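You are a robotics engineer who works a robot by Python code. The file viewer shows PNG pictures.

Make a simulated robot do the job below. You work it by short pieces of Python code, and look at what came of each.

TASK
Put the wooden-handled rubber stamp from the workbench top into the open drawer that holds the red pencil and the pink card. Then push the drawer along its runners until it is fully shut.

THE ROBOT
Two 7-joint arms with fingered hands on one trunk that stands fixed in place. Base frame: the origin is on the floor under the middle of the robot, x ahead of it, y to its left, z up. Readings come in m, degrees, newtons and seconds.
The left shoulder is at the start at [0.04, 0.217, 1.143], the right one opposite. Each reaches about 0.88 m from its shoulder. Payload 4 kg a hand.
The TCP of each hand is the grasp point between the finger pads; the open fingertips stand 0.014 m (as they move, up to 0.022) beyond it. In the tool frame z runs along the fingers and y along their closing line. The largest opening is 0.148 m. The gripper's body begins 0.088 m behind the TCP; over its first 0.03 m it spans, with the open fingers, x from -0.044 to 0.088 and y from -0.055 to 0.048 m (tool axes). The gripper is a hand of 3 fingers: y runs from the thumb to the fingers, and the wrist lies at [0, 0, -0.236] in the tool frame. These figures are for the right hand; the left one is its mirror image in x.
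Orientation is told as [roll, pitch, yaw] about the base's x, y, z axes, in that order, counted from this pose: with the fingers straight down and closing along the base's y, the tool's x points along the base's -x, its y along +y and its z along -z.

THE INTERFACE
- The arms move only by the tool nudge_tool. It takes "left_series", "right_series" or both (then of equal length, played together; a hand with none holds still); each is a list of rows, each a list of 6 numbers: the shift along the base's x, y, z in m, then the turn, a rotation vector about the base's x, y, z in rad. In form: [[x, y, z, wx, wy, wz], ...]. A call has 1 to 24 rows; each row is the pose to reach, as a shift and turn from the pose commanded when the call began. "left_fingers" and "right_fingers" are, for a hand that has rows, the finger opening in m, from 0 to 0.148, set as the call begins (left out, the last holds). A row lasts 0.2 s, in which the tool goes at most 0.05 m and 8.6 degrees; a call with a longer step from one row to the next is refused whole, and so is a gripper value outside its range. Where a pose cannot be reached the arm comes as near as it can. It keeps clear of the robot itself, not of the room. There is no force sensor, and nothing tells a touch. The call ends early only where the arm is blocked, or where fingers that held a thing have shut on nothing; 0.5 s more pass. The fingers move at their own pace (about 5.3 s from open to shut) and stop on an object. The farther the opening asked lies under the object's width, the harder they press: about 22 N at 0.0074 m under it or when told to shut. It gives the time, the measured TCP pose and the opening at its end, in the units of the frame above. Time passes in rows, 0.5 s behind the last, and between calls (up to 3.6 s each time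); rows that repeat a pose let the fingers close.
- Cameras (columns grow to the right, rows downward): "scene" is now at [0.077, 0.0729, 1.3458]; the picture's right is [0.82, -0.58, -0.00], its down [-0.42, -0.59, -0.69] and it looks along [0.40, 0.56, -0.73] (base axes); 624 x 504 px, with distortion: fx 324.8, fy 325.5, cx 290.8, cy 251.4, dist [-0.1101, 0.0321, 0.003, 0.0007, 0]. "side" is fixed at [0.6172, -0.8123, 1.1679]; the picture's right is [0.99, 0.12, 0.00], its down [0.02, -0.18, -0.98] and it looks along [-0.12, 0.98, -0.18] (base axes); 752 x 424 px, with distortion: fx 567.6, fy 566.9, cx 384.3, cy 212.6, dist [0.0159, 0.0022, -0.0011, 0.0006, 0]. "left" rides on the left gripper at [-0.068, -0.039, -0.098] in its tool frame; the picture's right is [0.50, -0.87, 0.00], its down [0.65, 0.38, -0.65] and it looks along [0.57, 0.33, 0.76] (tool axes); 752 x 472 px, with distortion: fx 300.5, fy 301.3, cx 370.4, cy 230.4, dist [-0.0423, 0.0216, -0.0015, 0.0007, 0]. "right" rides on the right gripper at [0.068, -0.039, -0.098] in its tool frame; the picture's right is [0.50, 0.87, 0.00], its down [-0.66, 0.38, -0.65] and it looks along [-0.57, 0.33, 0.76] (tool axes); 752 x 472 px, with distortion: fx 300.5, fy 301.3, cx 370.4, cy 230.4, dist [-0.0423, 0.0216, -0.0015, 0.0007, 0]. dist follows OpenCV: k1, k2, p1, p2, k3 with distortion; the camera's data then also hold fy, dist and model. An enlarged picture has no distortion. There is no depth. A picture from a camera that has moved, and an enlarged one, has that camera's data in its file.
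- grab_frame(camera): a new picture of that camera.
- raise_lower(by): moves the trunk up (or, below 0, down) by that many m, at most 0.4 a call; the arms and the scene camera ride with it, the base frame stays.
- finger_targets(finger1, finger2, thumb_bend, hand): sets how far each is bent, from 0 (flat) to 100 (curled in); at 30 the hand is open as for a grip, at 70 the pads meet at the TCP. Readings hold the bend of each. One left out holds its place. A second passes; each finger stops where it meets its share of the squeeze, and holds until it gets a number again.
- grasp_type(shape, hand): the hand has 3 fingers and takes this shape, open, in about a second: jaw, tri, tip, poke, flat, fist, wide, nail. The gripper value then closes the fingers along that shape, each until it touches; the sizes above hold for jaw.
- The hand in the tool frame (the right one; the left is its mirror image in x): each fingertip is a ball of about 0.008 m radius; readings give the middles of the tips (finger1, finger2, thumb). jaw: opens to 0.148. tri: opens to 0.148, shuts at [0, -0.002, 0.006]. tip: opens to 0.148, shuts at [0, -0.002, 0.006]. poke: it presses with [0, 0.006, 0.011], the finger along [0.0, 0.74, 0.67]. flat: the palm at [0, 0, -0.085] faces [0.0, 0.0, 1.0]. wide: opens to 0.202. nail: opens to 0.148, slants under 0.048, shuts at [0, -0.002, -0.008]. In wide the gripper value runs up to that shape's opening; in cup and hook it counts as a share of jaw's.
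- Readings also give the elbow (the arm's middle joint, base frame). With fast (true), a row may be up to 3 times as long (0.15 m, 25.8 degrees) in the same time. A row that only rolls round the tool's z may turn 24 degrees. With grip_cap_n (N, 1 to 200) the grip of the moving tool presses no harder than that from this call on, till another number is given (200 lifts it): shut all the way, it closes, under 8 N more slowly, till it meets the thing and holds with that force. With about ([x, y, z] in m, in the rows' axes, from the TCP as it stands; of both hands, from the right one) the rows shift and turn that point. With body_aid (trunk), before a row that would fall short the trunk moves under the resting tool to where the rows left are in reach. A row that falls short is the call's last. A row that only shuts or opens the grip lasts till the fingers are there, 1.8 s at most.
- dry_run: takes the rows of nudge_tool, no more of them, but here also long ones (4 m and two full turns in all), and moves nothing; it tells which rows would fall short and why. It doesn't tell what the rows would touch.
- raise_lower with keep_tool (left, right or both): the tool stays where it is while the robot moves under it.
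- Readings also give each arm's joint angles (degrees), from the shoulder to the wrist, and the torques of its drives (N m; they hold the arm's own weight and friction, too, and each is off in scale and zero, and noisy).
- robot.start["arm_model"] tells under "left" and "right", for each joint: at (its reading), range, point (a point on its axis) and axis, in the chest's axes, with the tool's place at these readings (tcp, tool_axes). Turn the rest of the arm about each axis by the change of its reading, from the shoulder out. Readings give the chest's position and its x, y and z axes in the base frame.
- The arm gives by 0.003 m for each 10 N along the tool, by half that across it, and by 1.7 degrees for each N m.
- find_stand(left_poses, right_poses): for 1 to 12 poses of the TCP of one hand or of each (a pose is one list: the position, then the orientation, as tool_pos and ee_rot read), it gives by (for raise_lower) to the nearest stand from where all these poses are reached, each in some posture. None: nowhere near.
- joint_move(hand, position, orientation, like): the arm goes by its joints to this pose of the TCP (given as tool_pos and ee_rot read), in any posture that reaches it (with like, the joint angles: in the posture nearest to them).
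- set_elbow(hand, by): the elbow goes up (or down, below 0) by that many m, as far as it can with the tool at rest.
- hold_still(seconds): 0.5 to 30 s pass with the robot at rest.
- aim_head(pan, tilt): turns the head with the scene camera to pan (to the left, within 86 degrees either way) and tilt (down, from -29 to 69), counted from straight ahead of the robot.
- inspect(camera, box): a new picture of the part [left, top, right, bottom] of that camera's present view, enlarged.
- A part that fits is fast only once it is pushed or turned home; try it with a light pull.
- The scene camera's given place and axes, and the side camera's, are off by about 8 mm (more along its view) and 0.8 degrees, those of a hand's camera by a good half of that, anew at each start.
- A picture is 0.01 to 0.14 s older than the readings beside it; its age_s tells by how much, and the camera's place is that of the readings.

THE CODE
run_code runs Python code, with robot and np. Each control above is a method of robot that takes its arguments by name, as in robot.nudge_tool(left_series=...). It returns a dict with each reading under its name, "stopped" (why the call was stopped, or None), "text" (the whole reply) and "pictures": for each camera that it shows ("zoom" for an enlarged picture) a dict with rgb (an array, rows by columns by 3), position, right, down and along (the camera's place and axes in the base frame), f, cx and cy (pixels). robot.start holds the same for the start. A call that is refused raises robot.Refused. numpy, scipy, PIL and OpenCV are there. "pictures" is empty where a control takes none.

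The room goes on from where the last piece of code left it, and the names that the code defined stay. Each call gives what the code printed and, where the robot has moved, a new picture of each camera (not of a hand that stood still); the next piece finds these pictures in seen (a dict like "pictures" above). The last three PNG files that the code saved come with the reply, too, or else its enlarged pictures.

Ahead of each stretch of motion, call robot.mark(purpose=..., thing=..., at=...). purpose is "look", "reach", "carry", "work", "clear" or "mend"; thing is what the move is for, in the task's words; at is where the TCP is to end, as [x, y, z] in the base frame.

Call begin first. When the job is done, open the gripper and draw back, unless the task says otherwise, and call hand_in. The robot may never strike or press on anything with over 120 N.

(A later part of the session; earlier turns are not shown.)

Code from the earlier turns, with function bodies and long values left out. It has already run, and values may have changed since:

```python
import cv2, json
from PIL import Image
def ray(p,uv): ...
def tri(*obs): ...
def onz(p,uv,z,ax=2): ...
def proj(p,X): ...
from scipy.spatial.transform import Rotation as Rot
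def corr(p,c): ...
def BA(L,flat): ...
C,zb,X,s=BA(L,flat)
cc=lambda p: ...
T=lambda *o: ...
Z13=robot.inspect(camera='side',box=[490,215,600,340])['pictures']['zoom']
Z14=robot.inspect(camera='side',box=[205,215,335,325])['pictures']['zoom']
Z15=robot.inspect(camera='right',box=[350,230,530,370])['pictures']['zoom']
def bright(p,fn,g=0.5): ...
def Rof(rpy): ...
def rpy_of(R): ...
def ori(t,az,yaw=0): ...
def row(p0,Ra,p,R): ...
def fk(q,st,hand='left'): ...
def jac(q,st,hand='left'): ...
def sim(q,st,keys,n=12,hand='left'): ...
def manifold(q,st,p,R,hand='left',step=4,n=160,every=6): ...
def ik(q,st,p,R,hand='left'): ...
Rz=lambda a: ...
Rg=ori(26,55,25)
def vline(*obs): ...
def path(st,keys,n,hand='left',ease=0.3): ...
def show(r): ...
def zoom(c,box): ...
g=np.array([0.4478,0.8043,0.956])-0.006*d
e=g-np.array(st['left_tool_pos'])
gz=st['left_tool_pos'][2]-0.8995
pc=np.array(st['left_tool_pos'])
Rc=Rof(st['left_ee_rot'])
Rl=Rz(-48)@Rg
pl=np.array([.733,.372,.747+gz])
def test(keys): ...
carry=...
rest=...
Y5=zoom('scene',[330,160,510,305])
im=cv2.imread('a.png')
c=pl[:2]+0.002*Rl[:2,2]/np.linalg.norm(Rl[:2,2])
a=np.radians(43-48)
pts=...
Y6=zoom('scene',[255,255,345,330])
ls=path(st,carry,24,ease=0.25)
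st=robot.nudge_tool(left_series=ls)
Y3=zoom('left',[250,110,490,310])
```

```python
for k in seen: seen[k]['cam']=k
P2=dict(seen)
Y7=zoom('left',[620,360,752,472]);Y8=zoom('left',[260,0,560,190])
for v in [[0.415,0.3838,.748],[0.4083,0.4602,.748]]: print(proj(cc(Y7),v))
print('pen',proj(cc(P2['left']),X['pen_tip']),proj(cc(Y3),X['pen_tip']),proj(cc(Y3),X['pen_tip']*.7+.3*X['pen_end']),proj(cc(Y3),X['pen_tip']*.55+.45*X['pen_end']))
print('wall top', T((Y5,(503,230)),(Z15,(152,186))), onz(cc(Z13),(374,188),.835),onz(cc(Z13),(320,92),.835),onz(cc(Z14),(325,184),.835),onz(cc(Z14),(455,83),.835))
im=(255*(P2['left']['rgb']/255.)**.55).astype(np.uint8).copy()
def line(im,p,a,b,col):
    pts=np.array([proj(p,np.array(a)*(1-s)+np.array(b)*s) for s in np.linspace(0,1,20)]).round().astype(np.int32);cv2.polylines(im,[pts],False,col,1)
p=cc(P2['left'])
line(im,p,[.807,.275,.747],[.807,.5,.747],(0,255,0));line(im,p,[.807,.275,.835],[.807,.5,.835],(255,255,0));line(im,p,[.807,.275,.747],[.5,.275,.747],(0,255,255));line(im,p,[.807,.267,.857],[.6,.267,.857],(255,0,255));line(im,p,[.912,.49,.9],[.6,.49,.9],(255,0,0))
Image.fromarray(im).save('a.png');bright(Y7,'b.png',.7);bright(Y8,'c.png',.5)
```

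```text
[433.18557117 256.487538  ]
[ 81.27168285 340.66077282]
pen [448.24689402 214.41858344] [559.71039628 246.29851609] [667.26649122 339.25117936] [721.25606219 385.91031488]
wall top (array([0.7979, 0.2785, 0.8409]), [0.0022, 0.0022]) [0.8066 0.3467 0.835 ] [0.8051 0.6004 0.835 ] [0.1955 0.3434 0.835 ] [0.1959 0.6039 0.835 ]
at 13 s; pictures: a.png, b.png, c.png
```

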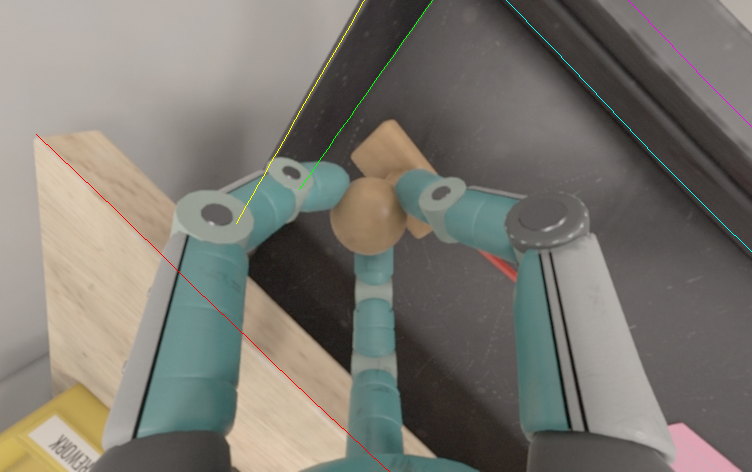

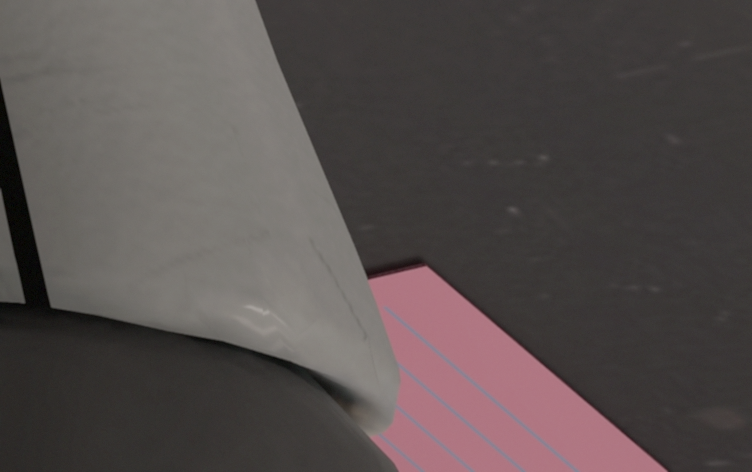

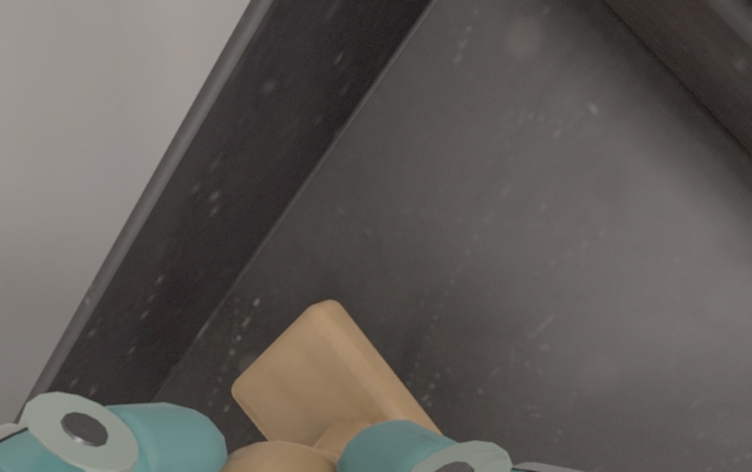

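```python
dz=pl[2]-0.0007-st['left_tool_pos'][2];print(dz)
st=robot.nudge_tool(left_series=[[0,0,float(dz*u),0,0,0] for u in (.12,.33,.56,.75,.88,.96,1)]);show(st)
Y3=zoom('left',[250,110,490,310]);bright(Y3,'a.png',.6);Y4=zoom('side',[420,180,600,320]);bright(Y4,'b.png',.8)
```

```text
-0.07950000000000002
stopped None
time_s 14.9
left_tool_pos [0.7332, 0.3724, 0.8101]
left_ee_rot [13.9, -22.3, -25.9]
left_width 0.0245
left_bend [63.0, 63.0, 64.0]
left_fingertips [[-0.018, 0.0104, 0.0059], [0.0179, 0.0108, 0.0056], [0.0004, -0.0178, 0.0058]]
left_joint angles [76.0, -6.8, 82.3, 47.6, -38.9, -74.8, 42.9]
left_joint torques [22.34, 1.44, -4.13, 0.15, 0.24, 0.69, -0.2]
left_elbow [0.3965, 0.2007, 1.0593]
chest position [0.006, 0.0013, 1.1423]
at 15 s; pictures: scene, left, side, a.png, b.png
```

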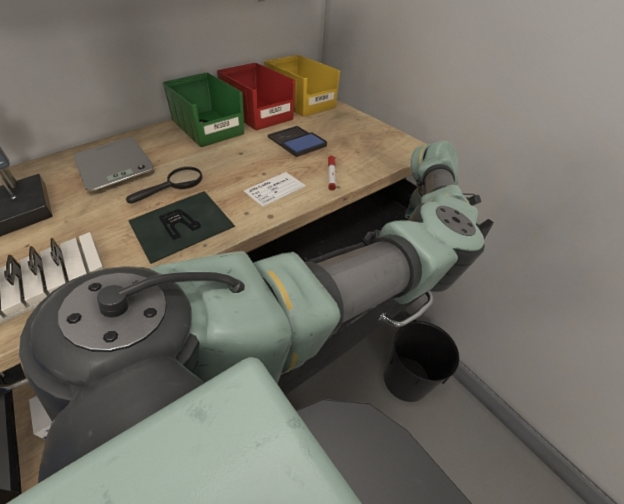

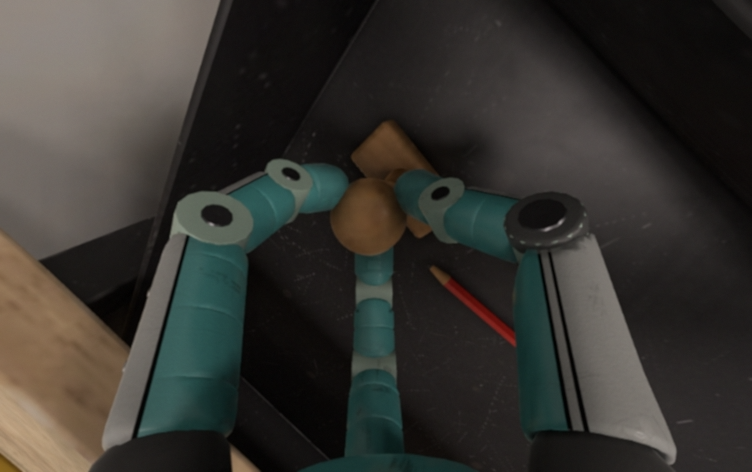

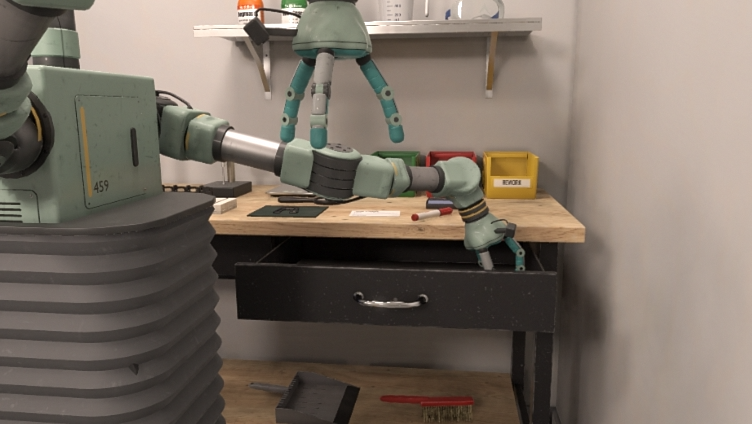

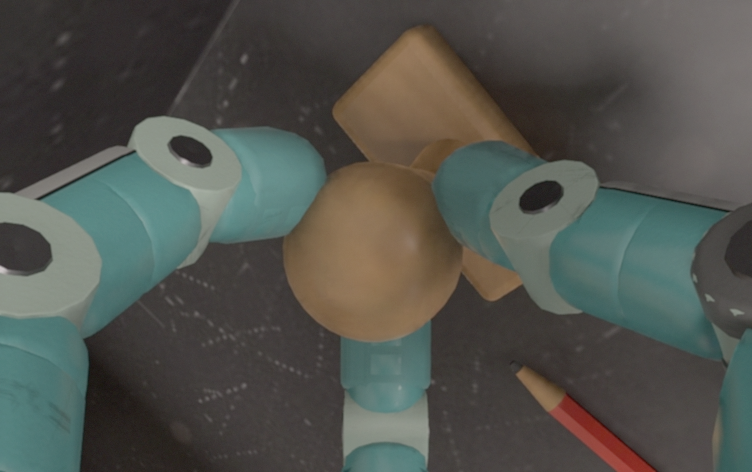

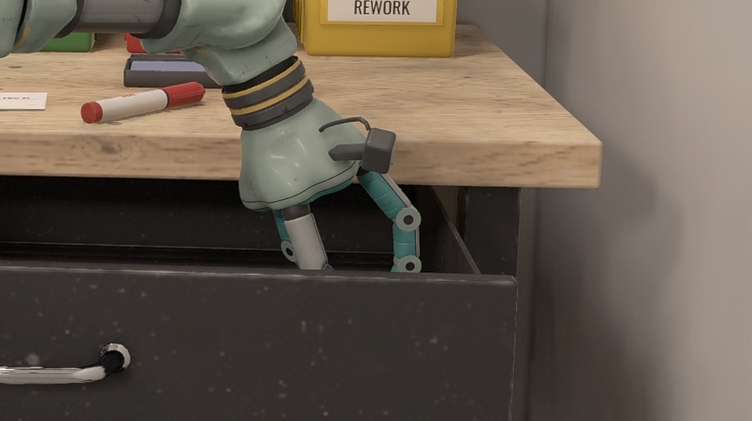

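```python
for k in seen: seen[k]['cam']=k
P3=dict(seen)
print('pen tip',onz(cc(Y3),(511,363),.7505),T((Y3,(511,363)),(Y5,(239,279))))
def projn(p,Xs):
    A=np.array([p['right'],p['down'],p['along']]);c=(Xs-np.array(p['position']))@A.T
    fx=p['f']; fy=p.get('fy',fx);K=np.array([[fx,0,p['cx']],[0,fy,p['cy']],[0,0,1.]])
    return cv2.projectPoints(c,np.zeros(3),np.zeros(3),K,np.array(p.get('dist',[0]*5),float))[0][:,0]
def ortho(p,xr,yr,z,res=.0005):
    xs,ys=np.meshgrid(np.arange(*xr,res),np.arange(*yr,res));uv=projn(p,np.c_[xs.ravel(),ys.ravel(),np.full(xs.size,z)]).astype(np.float32).reshape(*xs.shape,2)
    g=cv2.remap(p['rgb'].astype(np.float32).mean(2),uv[...,0],uv[...,1],cv2.INTER_LINEAR)
    return cv2.GaussianBlur(g,(0,0),1.2)-cv2.GaussianBlur(g,(0,0),6)
Y9=zoom('left',[300,0,600,190])
print(onz(cc(Y8),(525,37),.747),onz(cc(Y8),(592,108),.747),onz(cc(Y8),(540,330),.747))
for z in np.arange(.738,.757,.001):
    a=ortho(cc(Y8),(.73,.785),(.295,.34),z);b=ortho(cc(Y9),(.73,.785),(.295,.34),z);print(round(z,3),np.corrcoef(a.ravel(),b.ravel())[0,1].round(2),end=' | ')
```

```text
pen tip [0.6869 0.4041 0.7505] (array([0.6874, 0.4024, 0.7517]), [0.0009, 0.0009])
[0.7804 0.2934 0.747 ] [0.7544 0.2937 0.747 ] [0.7209 0.341  0.747 ]
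0.738 0.18 | 0.739 0.18 | 0.74 0.19 | 0.741 0.19 | 0.742 0.2 | 0.743 0.2 | 0.744 0.2 | 0.745 0.19 | 0.746 0.19 | 0.747 0.2 | 0.748 0.19 | 0.749 0.19 | 0.75 0.19 | 0.751 0.19 | 0.752 0.19 | 0.753 0.18 | 0.754 0.19 | 0.755 0.19 | 0.756 0.19 | 0.757 0.19 |
at 15 s; pictures: 059_zoom.png
```

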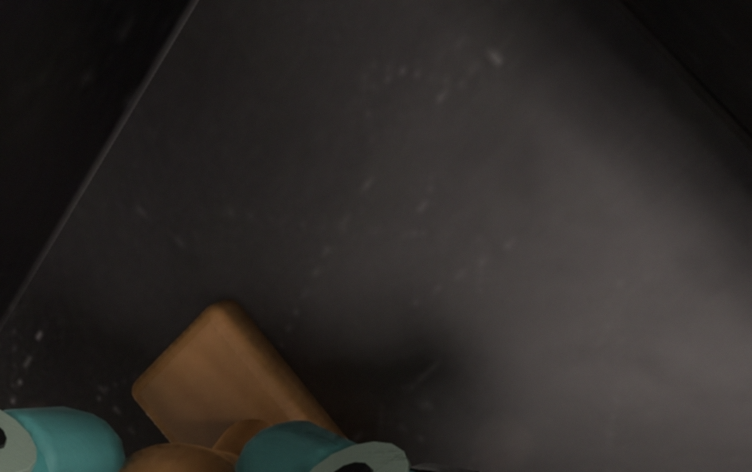

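```python
f1=T((Y8,(592,108)),(Y9,(495,57)));f2=T((Y8,(257,302)),(Y9,(39,336)));print(f1,f2)
if (f1[0][2]+f2[0][2])/2>0.7435:
    robot.mark(purpose='clear',thing='wooden-handled rubber stamp',at=[.728,.369,.88])
    st=robot.nudge_tool(left_series=[[0]*6],left_fingers=0.056);print(st['left_width'],st['time_s'])
    if st['left_width']>0.05:
        st=robot.nudge_tool(left_series=path(st,[([.728,.369,.88],Rl)],5));show(st)
```

```text
(array([0.7525, 0.2938, 0.7633]), [0.0006, 0.0006]) (array([0.7979, 0.4006, 0.7416]), [0.0003, 0.0003])
0.0567 16.2
max step 0.0192 0.1
stopped None
time_s 17.7
left_tool_pos [0.7288, 0.3686, 0.8818]
left_ee_rot [13.9, -22.3, -25.8]
left_width 0.057
left_bend [55.0, 55.0, 54.0]
left_fingertips [[-0.0318, 0.018, 0.0055], [0.031, 0.018, 0.0067], [0.0, -0.0365, 0.0048]]
left_joint angles [83.2, -10.2, 84.4, 55.2, -41.6, -82.0, 42.5]
left_joint torques [23.16, 2.02, -4.06, -0.75, 0.22, 0.4, -0.2]
left_elbow [0.4038, 0.1815, 1.1015]
chest position [0.0059, 0.0012, 1.1426]
at 18 s; pictures: scene, left, side
```

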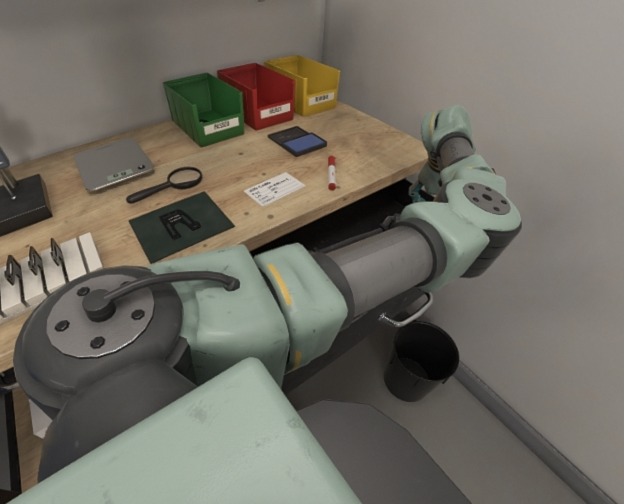

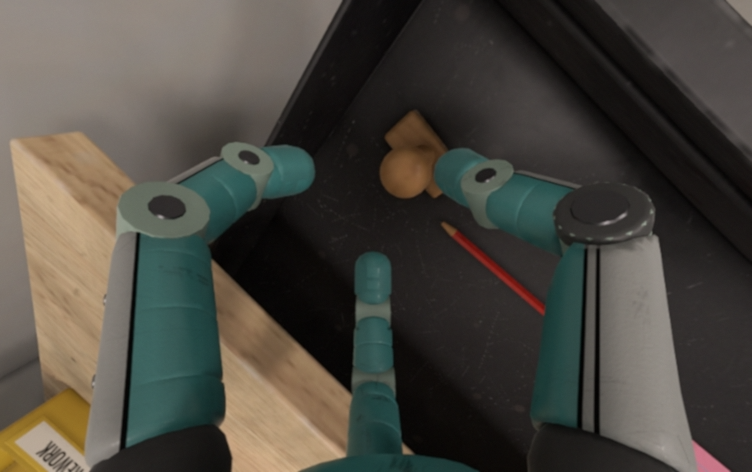

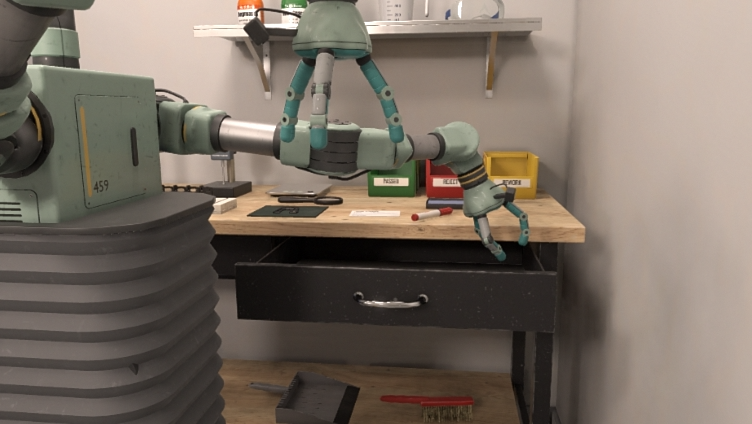

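```python
for k in seen: seen[k]['cam']=k
P4=dict(seen)
print('knob now',onz(cc(P4['left']),(405,173),.809))
print('leg',vline((cc(P3['left']),(42,261)),(cc(P3['left']),(150,219)),(cc(Z13),(418,100)),(cc(Z13),(416,180))))
pc=np.array(st['left_tool_pos']);Rc=Rof(st['left_ee_rot'])
prep=(np.array([.66,.215,.787]),ori(38,78,-14))
transit=[([.722,.325,.912],ori(27,20,-21)),([.705,.25,.91],ori(30,45,-18)),([.68,.203,.86],ori(33,66,-14)),prep]
push=[([.66,.3,.782],ori(54,76,-14)),([.66,.4,.782],ori(69,71,-14)),([.66,.50,.782],ori(75,68,-14)),([.66,.545,.782],ori(75,68,-14))]
test(transit+push)
ls=path(st,transit,16)
print(robot.dry_run(left_series=ls+[row(pc,Rc,p,R) for p,R in push])['text'].split('\n')[0])
def handpts(w):
    o=[]
    for a in np.radians([30,150,270]):
        u=np.array([np.cos(a),np.sin(a),0])
        for r,z,rad in [(.008+w/2,.006,.009),(.026+w*.36,-.008,.010),(.043+w*.28,-.038,.011),(.039,-.088,.014)]: o.append([*(u*r+[0,0,z]),rad])
    o.append([-.072,-.042,-.107,.02]);o.append([0,0,-.236,.06])
    return np.array(o)
def boxd(Pt,lo,hi): return np.linalg.norm(np.maximum(0,np.maximum(np.array(lo)-Pt,Pt-np.array(hi))),axis=1)
for i,rw in enumerate(ls):
    H=handpts(max(0,.057-.028*.2*i));Pt=H[:,:3]@(Rot.from_rotvec(rw[3:]).as_matrix()@Rc).T+pc+rw[:3]
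    print(np.round(pc+rw[:3],3),(boxd(Pt,[.184,.25,.742],[.815,.275,.857])-H[:,3]).min().round(3),(boxd(Pt,[.425,.21,.788],[.575,.25,.81])-H[:,3]).min().round(3))
for p,R in push:
    H=handpts(0);Pt=H[:,:3]@R.T+p;yf=(Pt[:,1]+H[:,3]).max()
    print(p,'front',yf.round(3),'bench',(boxd(Pt,[-1,.49,.862],[.913,1.1,.9])-H[:,3]).min().round(3),'handle',(boxd(Pt,[.425,yf-.04,.788],[.575,yf,.81])-H[:,3]).min().round(3))
```

```text
knob now [0.734  0.3727 0.809 ]
leg [0.86814819 0.55357895]
every row is in reach
max step 0.0277 4.1
every row is in reach
[0.729 0.366 0.884] 0.044 0.151
[0.728 0.36  0.89 ] 0.043 0.153
[0.726 0.349 0.901] 0.043 0.156
[0.724 0.334 0.91 ] 0.043 0.158
[0.72  0.312 0.912] 0.035 0.154
[0.715 0.287 0.912] 0.032 0.149
[0.709 0.263 0.911] 0.031 0.144
[0.702 0.243 0.908] 0.034 0.138
[0.694 0.222 0.894] 0.028 0.124
[0.685 0.206 0.873] 0.027 0.105
[0.677 0.203 0.852] 0.025 0.088
[0.671 0.204 0.831] 0.024 0.072
[0.666 0.207 0.813] 0.022 0.059
[0.663 0.211 0.799] 0.019 0.049
[0.661 0.214 0.79 ] 0.016 0.043
[0.66  0.215 0.787] 0.015 0.042
[0.66, 0.3, 0.782] front 0.318 bench 0.185 handle 0.035
[0.66, 0.4, 0.782] front 0.418 bench 0.099 handle 0.028
[0.66, 0.5, 0.782] front 0.518 bench 0.043 handle 0.025
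[0.66, 0.545, 0.782] front 0.563 bench 0.03 handle 0.025
at 18 s; pictures: scene, side
```

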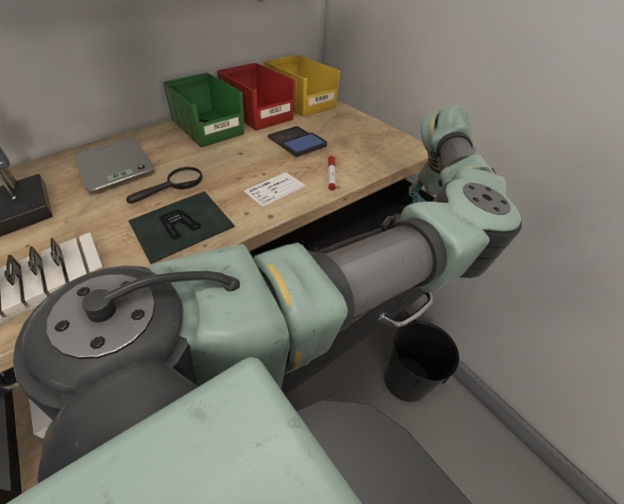

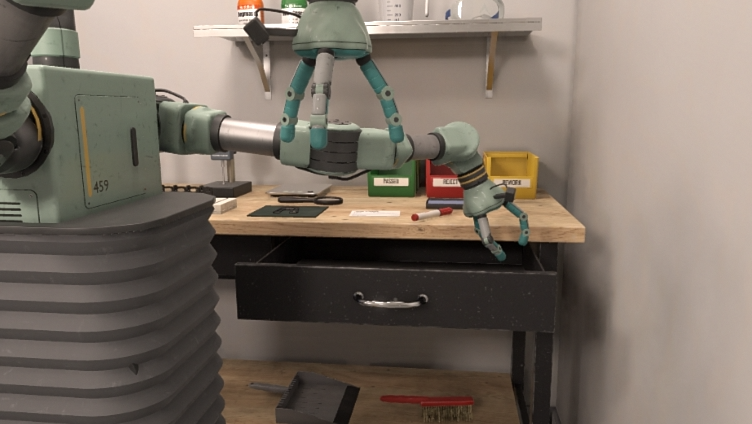

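```python
robot.mark(purpose='reach',thing='drawer',at=prep[0].tolist())
st=robot.nudge_tool(left_series=ls,left_fingers=0.0,grip_cap_n=200);show(st);print(rpy_of(prep[1]))
Y4=zoom('side',[390,200,590,345]);bright(Y4,'b.png',.8)
```

```text
stopped None
time_s 24.1
left_tool_pos [0.6603, 0.2151, 0.7883]
left_ee_rot [37.6, 1.0, -13.4]
left_width 0.0
left_bend [70.0, 70.0, 70.0]
left_fingertips [[-0.0076, 0.0039, 0.0058], [0.0062, 0.0039, 0.0073], [-0.0003, -0.0067, 0.006]]
left_joint angles [56.6, -9.9, -12.5, 40.8, 8.9, -121.7, 128.4]
left_joint torques [20.11, -0.58, 0.0, 4.86, -0.26, -0.51, -0.21]
left_elbow [0.3569, 0.1509, 0.9699]
chest position [0.0057, 0.0001, 1.1419]
[ 37.98306295   1.23116765 -13.57626414]
at 24 s; pictures: scene, left, side, b.png
```

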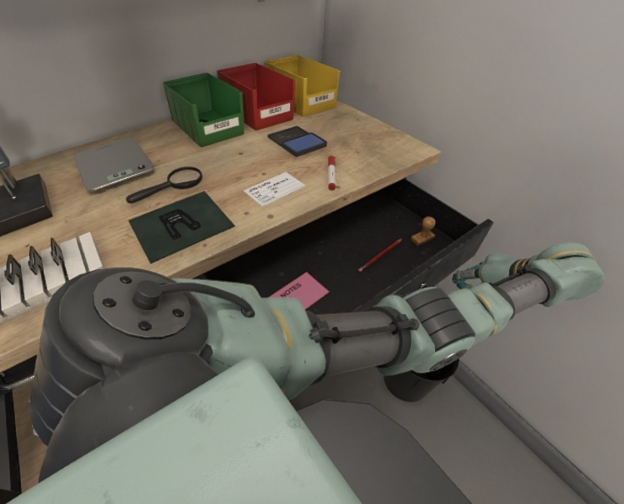

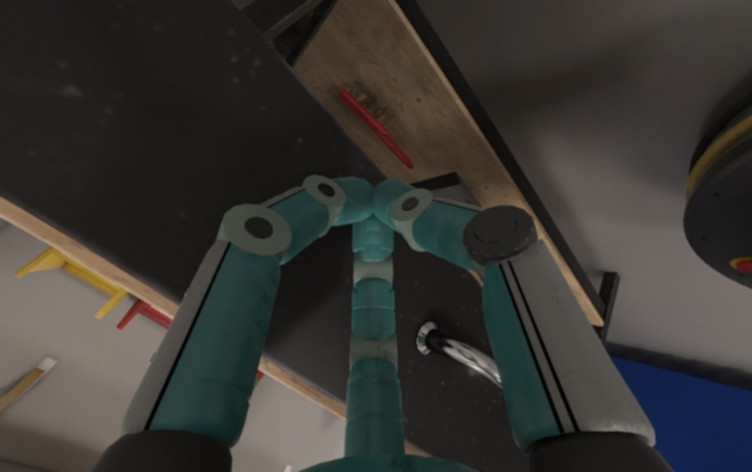

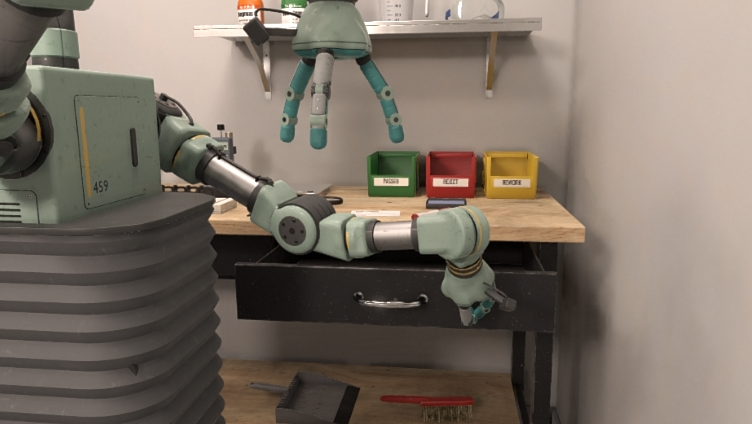

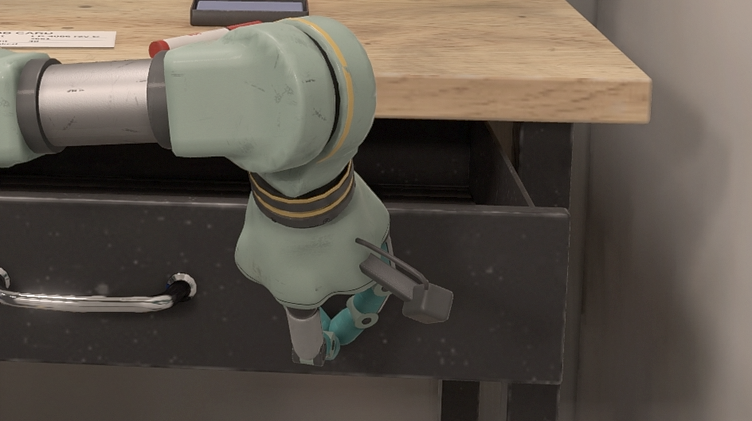

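```python
pc=np.array(st['left_tool_pos']);Rc=Rof(st['left_ee_rot'])
Rend=ori(74,70,-14)
k1=[([.66,.255,.787],ori(43,78,-14))]
k2=[([.66,.32,.787],ori(55,75,-14)),([.66,.41,.787],ori(68,71,-14)),([.66,.48,.787],Rend)]
sim(st['left_joint angles'],st,k1+k2+[([.66,.545,.787],Rend)])
txt=robot.dry_run(left_series=[row(pc,Rc,p,R) for p,R in k1+k2+[([.66,.55,.787],Rend)]])['text'];print(txt)
if txt.startswith('every row'):
    robot.mark(purpose='work',thing='drawer',at=[.66,.53,.787])
    st=robot.nudge_tool(left_series=path(st,k1,5));show(st)
    if st['stopped'] is None and abs(st['left_tool_pos'][1]-.255)<.006:
        st=robot.nudge_tool(left_series=path(st,k2,17,ease=.25));show(st)
```

```text
[0.66  0.255 0.787] q [  56.   -6.  -16.   40.    7. -118.  127.] elb [0.356 0.167 0.963] wr [0.627 0.098 0.959] 0.0
[0.66  0.32  0.787] q [  51.    0.  -23.   46.    1. -114.  127.] elb [0.34  0.204 0.932] wr [0.61  0.134 0.922] 0.0
[0.66  0.41  0.787] q [  46.   10.  -32.   49.   -6. -105.  128.] elb [0.319 0.266 0.91 ] wr [0.589 0.203 0.875] 0.0
[0.66  0.48  0.787] q [ 46.  17. -36.  45. -10. -95. 130.] elb [0.313 0.304 0.915] wr [0.583 0.267 0.852] 0.0
[0.66  0.545 0.787] q [ 48.  22. -38.  39. -10. -86. 128.] elb [0.314 0.334 0.931] wr [0.583 0.332 0.852] 0.0
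every row is in reach
left fingertips at the last pose, as now bent (base frame): [[0.668, 0.554, 0.788], [0.656, 0.559, 0.786], [0.661, 0.553, 0.776]]
max step 0.0109 1.5
stopped None
time_s 25.8
left_tool_pos [0.6599, 0.2518, 0.7837]
left_ee_rot [43.0, 1.6, -13.4]
left_width 0.0
left_bend [70.0, 71.0, 70.0]
left_fingertips [[-0.007, 0.0023, 0.0061], [0.0063, 0.0022, 0.0055], [0.0004, -0.0094, 0.0062]]
left_joint angles [54.8, -5.9, -18.0, 42.5, 9.4, -121.0, 128.5]
left_joint torques [20.39, 3.64, 0.16, 4.55, -0.74, -1.35, -0.2]
left_elbow [0.3538, 0.1698, 0.9582]
chest position [0.0065, -0.0021, 1.1416]
max step 0.019 3.0
stopped None
time_s 29.7
left_tool_pos [0.659, 0.4809, 0.7869]
left_ee_rot [73.9, -5.8, -18.2]
left_width 0.0051
left_bend [70.0, 71.0, 68.0]
left_fingertips [[-0.0082, 0.0023, 0.0055], [0.0044, 0.0021, 0.0042], [-0.0004, -0.0101, 0.0052]]
left_joint angles [45.0, 17.7, -36.0, 48.7, -8.6, -97.7, 130.3]
left_joint torques [20.34, 8.54, 2.56, 2.46, -0.89, -1.38, -0.24]
left_elbow [0.3064, 0.3139, 0.9113]
chest position [0.0054, 0.0002, 1.1431]
at 30 s; pictures: scene, left, side
```

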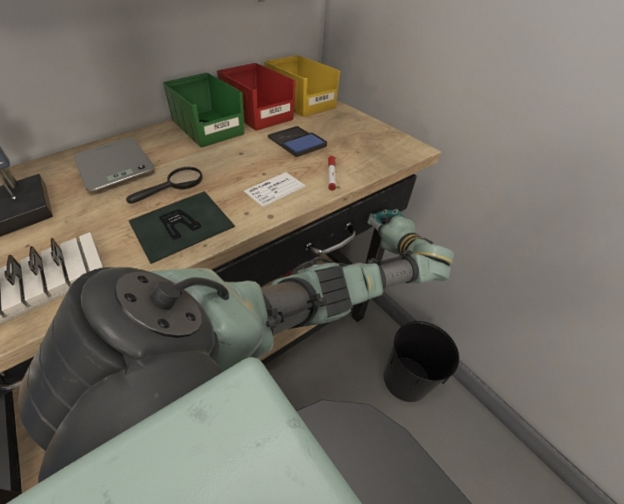

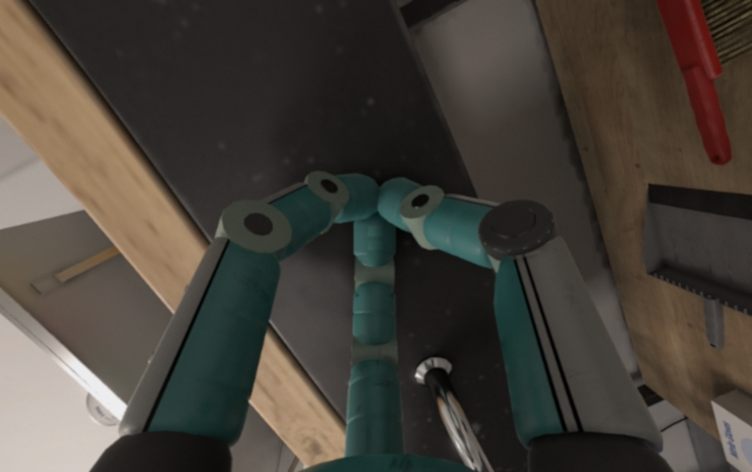

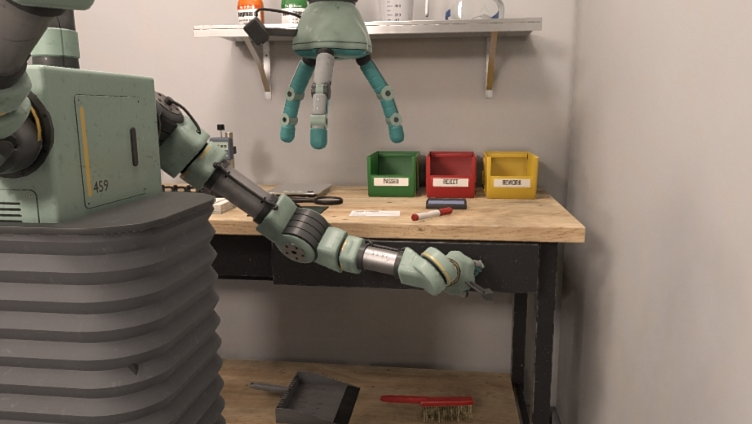

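```python
for k in seen: seen[k]['cam']=k
W1=zoom('side',[215,228,335,296]);bright(W1,'a.png',.45)
W2=zoom('side',[470,232,590,300]);bright(W2,'b.png',.5)
W3=zoom('scene',[355,160,455,240]);bright(W3,'c.png',.5)
```

```text
at 30 s; pictures: a.png, b.png, c.png
```

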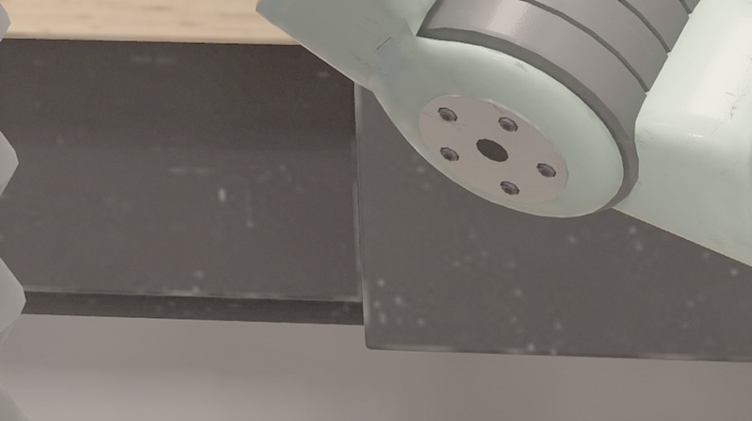

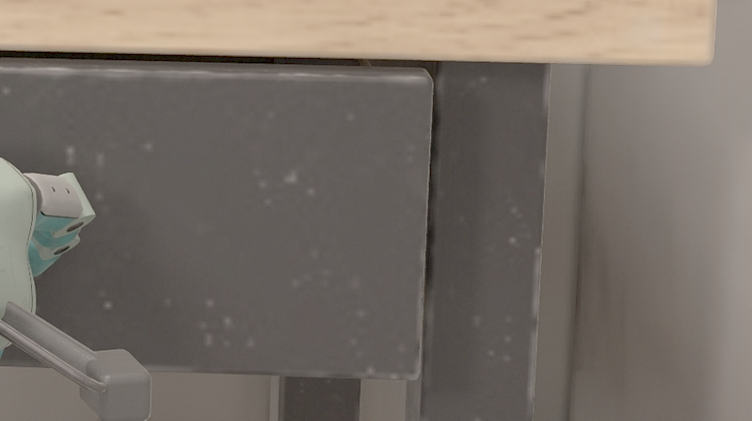

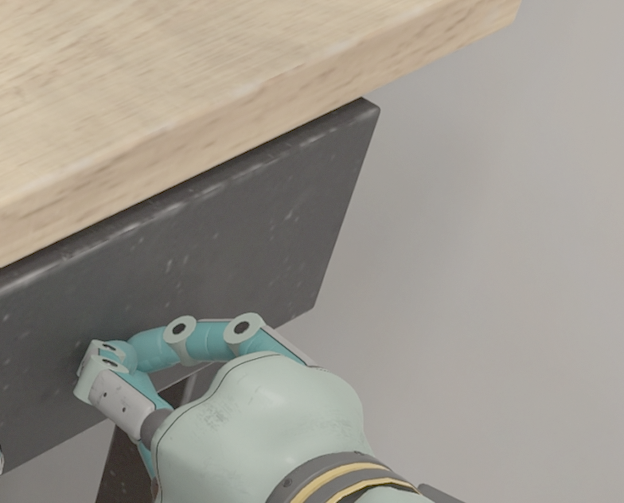

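```python
a=onz(cc(W1),(372,349),.742);b=onz(cc(W1),(355,302),.742);c=onz(cc(W1),(100,294),.742);print(a,b,c,b[1]-a[1])
print(onz(cc(W2),(419,379),.742),onz(cc(W3),(315,309),.742),onz(cc(W3),(380,108),.857))
```

```text
[0.1864 0.4835 0.742 ] [0.1593 0.5449 0.742 ] [0.049 0.545 0.742] 0.061400000000000066
[0.8141 0.4823 0.742 ] [0.8135 0.4877 0.742 ] [0.8153 0.4907 0.857 ]
at 30 s; pictures: none, as the robot has not moved
```

```python
robot.mark(purpose='work',thing='drawer',at=[.66,.542,.787])
st=robot.nudge_tool(left_series=[[0,y,0,0,0,0] for y in (.006,.017,.029,.039,.047,.052,.056)]);show(st)
W1=zoom('side',[215,228,335,296]);bright(W1,'a.png',.45)
W2=zoom('side',[470,232,590,300]);bright(W2,'b.png',.5)
```

```text
stopped None
time_s 31.6
left_tool_pos [0.6584, 0.5386, 0.7888]
left_ee_rot [73.9, -5.8, -18.2]
left_width 0.0027
left_bend [70.0, 70.0, 69.0]
left_fingertips [[-0.0071, 0.0018, 0.0069], [0.0068, 0.006, 0.005], [-0.0003, -0.0109, 0.0064]]
left_joint angles [47.0, 23.0, -39.0, 44.7, -6.7, -90.2, 129.0]
left_joint torques [18.87, 7.2, 2.17, 1.74, -0.68, -0.61, -0.23]
left_elbow [0.3066, 0.342, 0.9259]
chest position [0.0053, 0.0006, 1.1427]
at 32 s; pictures: scene, left, side, a.png, b.png
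```

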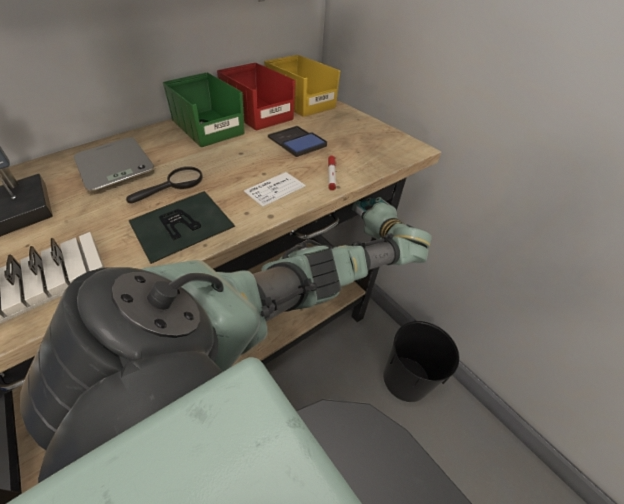

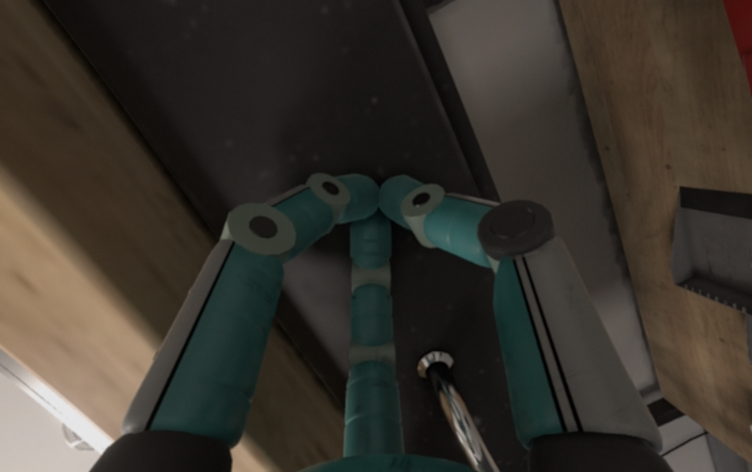

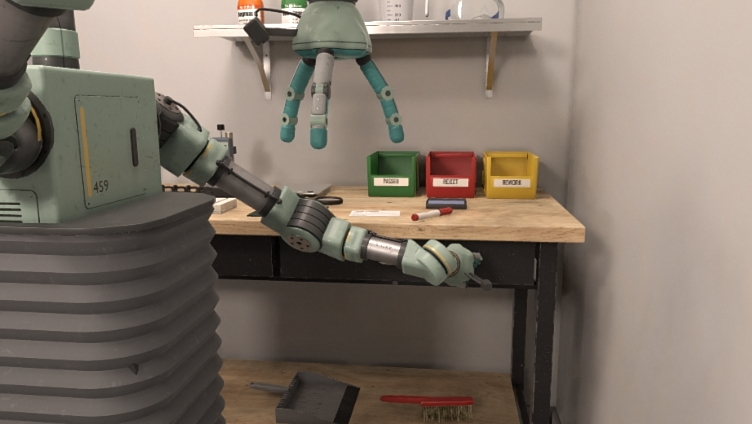

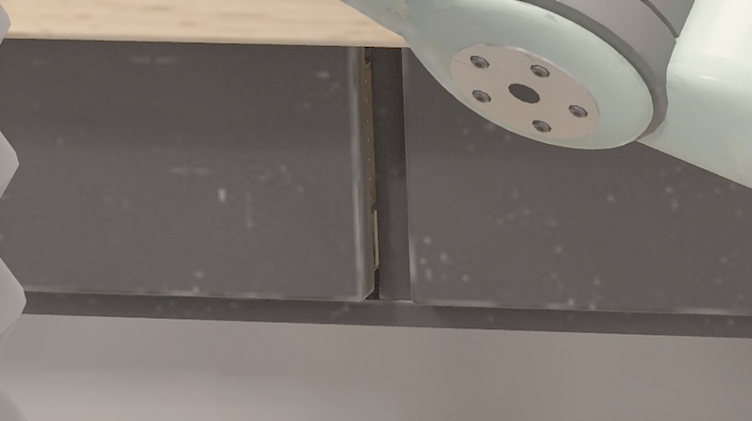

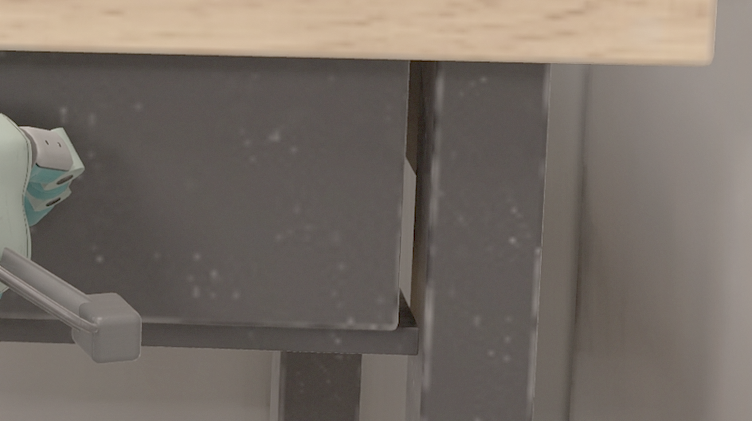

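```python
W1a,W2a=W1,W2
st=robot.nudge_tool(left_series=[[0,y,0,0,0,0] for y in (.003,.0055,.007)]);show(st)
W1=zoom('side',[215,228,335,296]);bright(W1,'a.png',.45)
W2=zoom('side',[470,232,590,300]);bright(W2,'b.png',.5)
def shift(A,B,box):
    l,t,r_,b=box;g=lambda p:cv2.GaussianBlur(p['rgb'].astype(np.float32).mean(2),(0,0),1)
    m=cv2.matchTemplate(g(B)[t-10:b+10,l-10:r_+10],g(A)[t:b,l:r_],cv2.TM_CCOEFF_NORMED)
    m=cv2.resize(m,None,fx=10,fy=10,interpolation=cv2.INTER_LANCZOS4);i=np.unravel_index(m.argmax(),m.shape)
    return np.round([(i[1]+.5)/10-10.5,(i[0]+.5)/10-10.5],1),m.max().round(2)
print(shift(W1a,W1,(414,230,600,310)),shift(W2a,W2,(160,240,400,332)))
```

```text
stopped None
time_s 32.9
left_tool_pos [0.6586, 0.5432, 0.7884]
left_ee_rot [74.0, -5.8, -18.3]
left_width 0.0087
left_bend [71.0, 71.0, 67.0]
left_fingertips [[-0.0061, -0.0004, 0.0061], [0.0064, 0.0043, 0.0022], [0.0005, -0.0117, 0.0046]]
left_joint angles [47.2, 23.2, -39.2, 43.8, -7.0, -89.0, 128.9]
left_joint torques [19.88, 11.26, 1.97, 0.71, -0.72, -1.18, -0.28]
left_elbow [0.309, 0.3427, 0.9272]
chest position [0.0056, -0.0018, 1.1421]
(array([ 0.1, -0.1]), np.float32(0.99)) (array([-0.1, -0.1]), np.float32(1.0))
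at 34 s; pictures: scene, left, side, a.png, b.png
```

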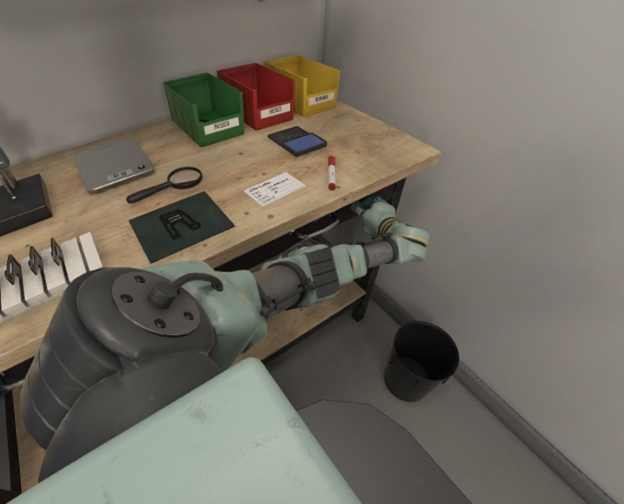

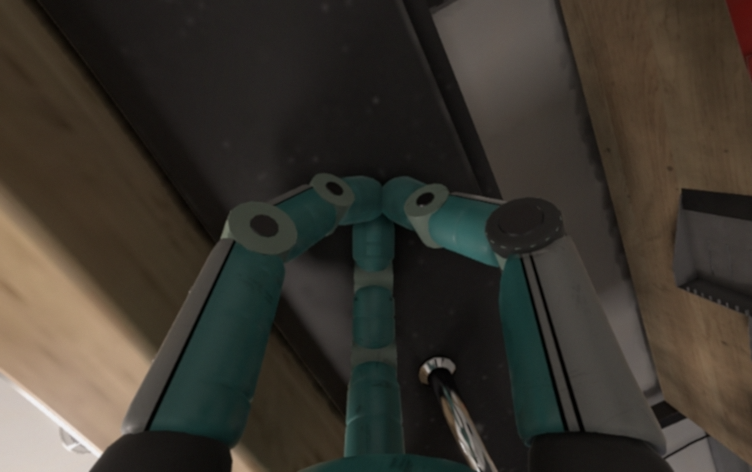

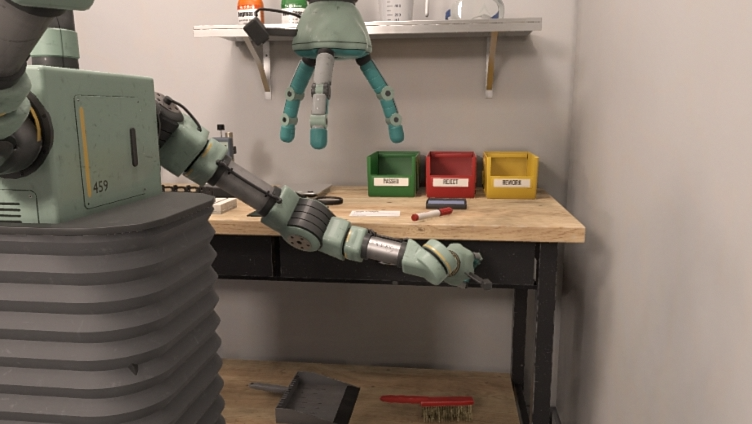

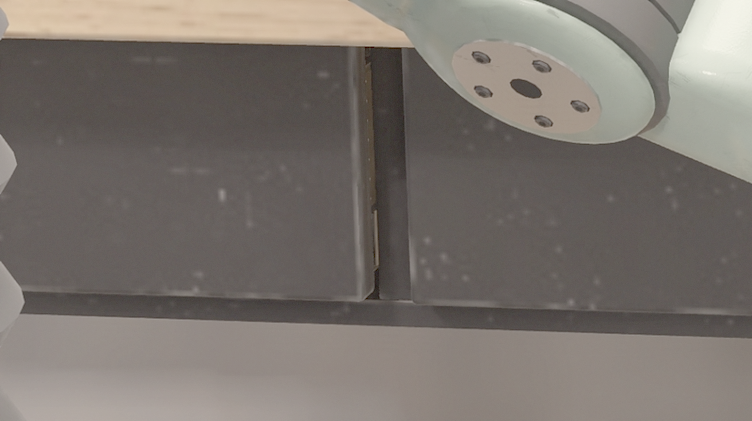

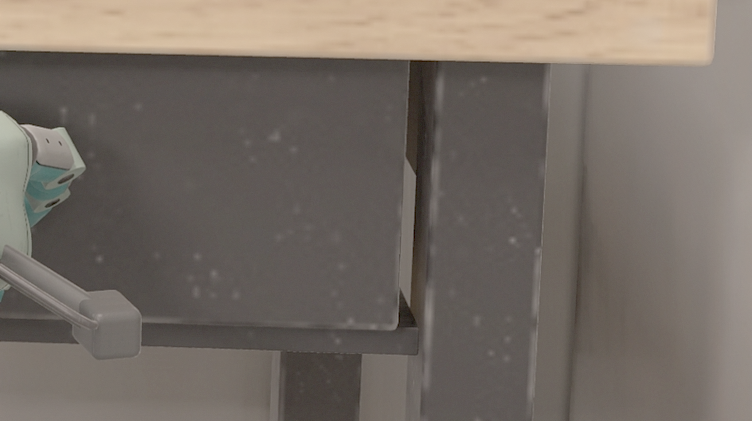

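```python
def stack(c,box,n=6):
    ps=[zoom(c,box) for _ in range(n)];p=dict(ps[0]);p['rgb']=np.mean([q['rgb'] for q in ps],0);return p
V=stack('side',[225,250,335,312])
g=V['rgb'].mean(2);Image.fromarray(np.clip((g-5)*8,0,255).astype(np.uint8)).save('a.png')
V2=stack('left',[330,0,570,200],4)
g2=V2['rgb'].mean(2);Image.fromarray(np.clip((g2-5)*5,0,255).astype(np.uint8)).save('b.png')
# profile across the bottom edges, rectified onto the front plane
zs=np.arange(.726,.752,.001)
for x0,x1 in [(.05,.09),(.1,.15),(.195,.24),(.24,.29)]:
    xs,zz=np.meshgrid(np.linspace(x0,x1,100),zs);uv=projn(cc(V),np.c_[xs.ravel(),np.full(xs.size,.545),zz.ravel()]).astype(np.float32).reshape(*xs.shape,2)
    print(x0,np.round(cv2.remap(g.astype(np.float32),uv[...,0],uv[...,1],cv2.INTER_LINEAR).mean(1)).astype(int))
```

```text
0.05 [75 76 76 76 76 76 62 23 23 22 21 20 19 19 18 17 22 38 37 35 34 33 33 33
 33 33 33]
0.1 [72 72 72 72 72 73 55 22 21 20 19 19 18 18 17 16 22 34 34 33 32 32 32 32
 32 32 32]
0.195 [64 65 64 64 64 64 42 22 22 21 20 20 19 18 17 16 38 39 37 31 30 31 31 30
 30 30 30]
0.24 [69 69 69 69 69 70 40 23 23 22 22 21 21 20 19 20 33 32 33 32 31 30 30 30
 30 30 30]
at 38 s; pictures: a.png, b.png
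```

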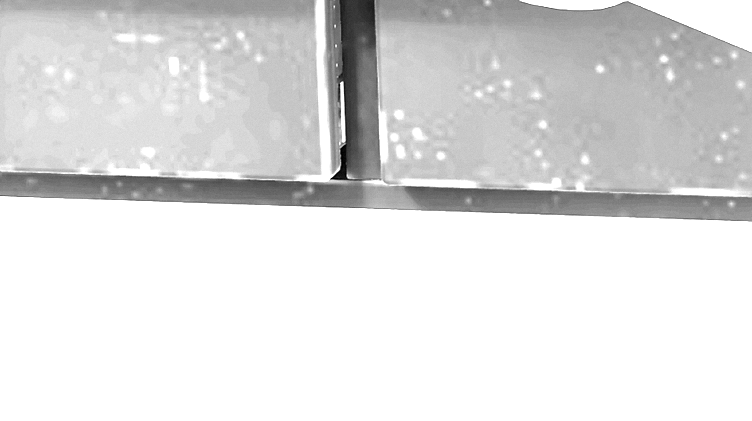

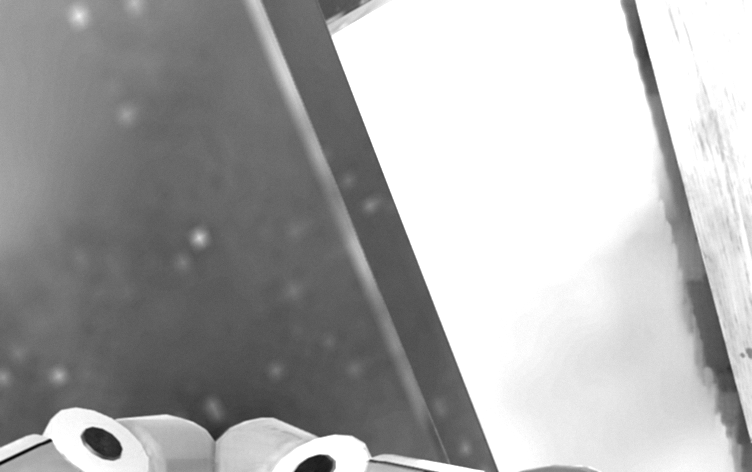

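```python
W1a,W2a=W1,W2
st=robot.nudge_tool(left_series=[[0,y,0,0,0,0] for y in (.003,.005)]);show(st)
W1=zoom('side',[215,228,335,296]);bright(W1,'a.png',.45)
W2=zoom('side',[470,232,590,300])
print(shift(W1a,W1,(414,230,600,310)),shift(W2a,W2,(160,240,400,332)))
```

```text
stopped None
time_s 40.9
left_tool_pos [0.6584, 0.544, 0.7883]
left_ee_rot [74.1, -6.0, -18.5]
left_width 0.0092
left_bend [71.0, 72.0, 67.0]
left_fingertips [[-0.0083, 0.0008, 0.0039], [0.0062, 0.0032, 0.0016], [0.0005, -0.0117, 0.0046]]
left_joint angles [47.2, 23.4, -39.3, 43.7, -7.2, -88.4, 128.8]
left_joint torques [19.25, 15.54, 3.4, -0.97, -0.75, -1.25, -0.3]
left_elbow [0.3081, 0.3452, 0.9254]
chest position [0.004, -0.0019, 1.1424]
(array([0.1, 0.1]), np.float32(0.99)) (array([-0.1, -0.1]), np.float32(1.0))
at 42 s; pictures: scene, side, a.png
```

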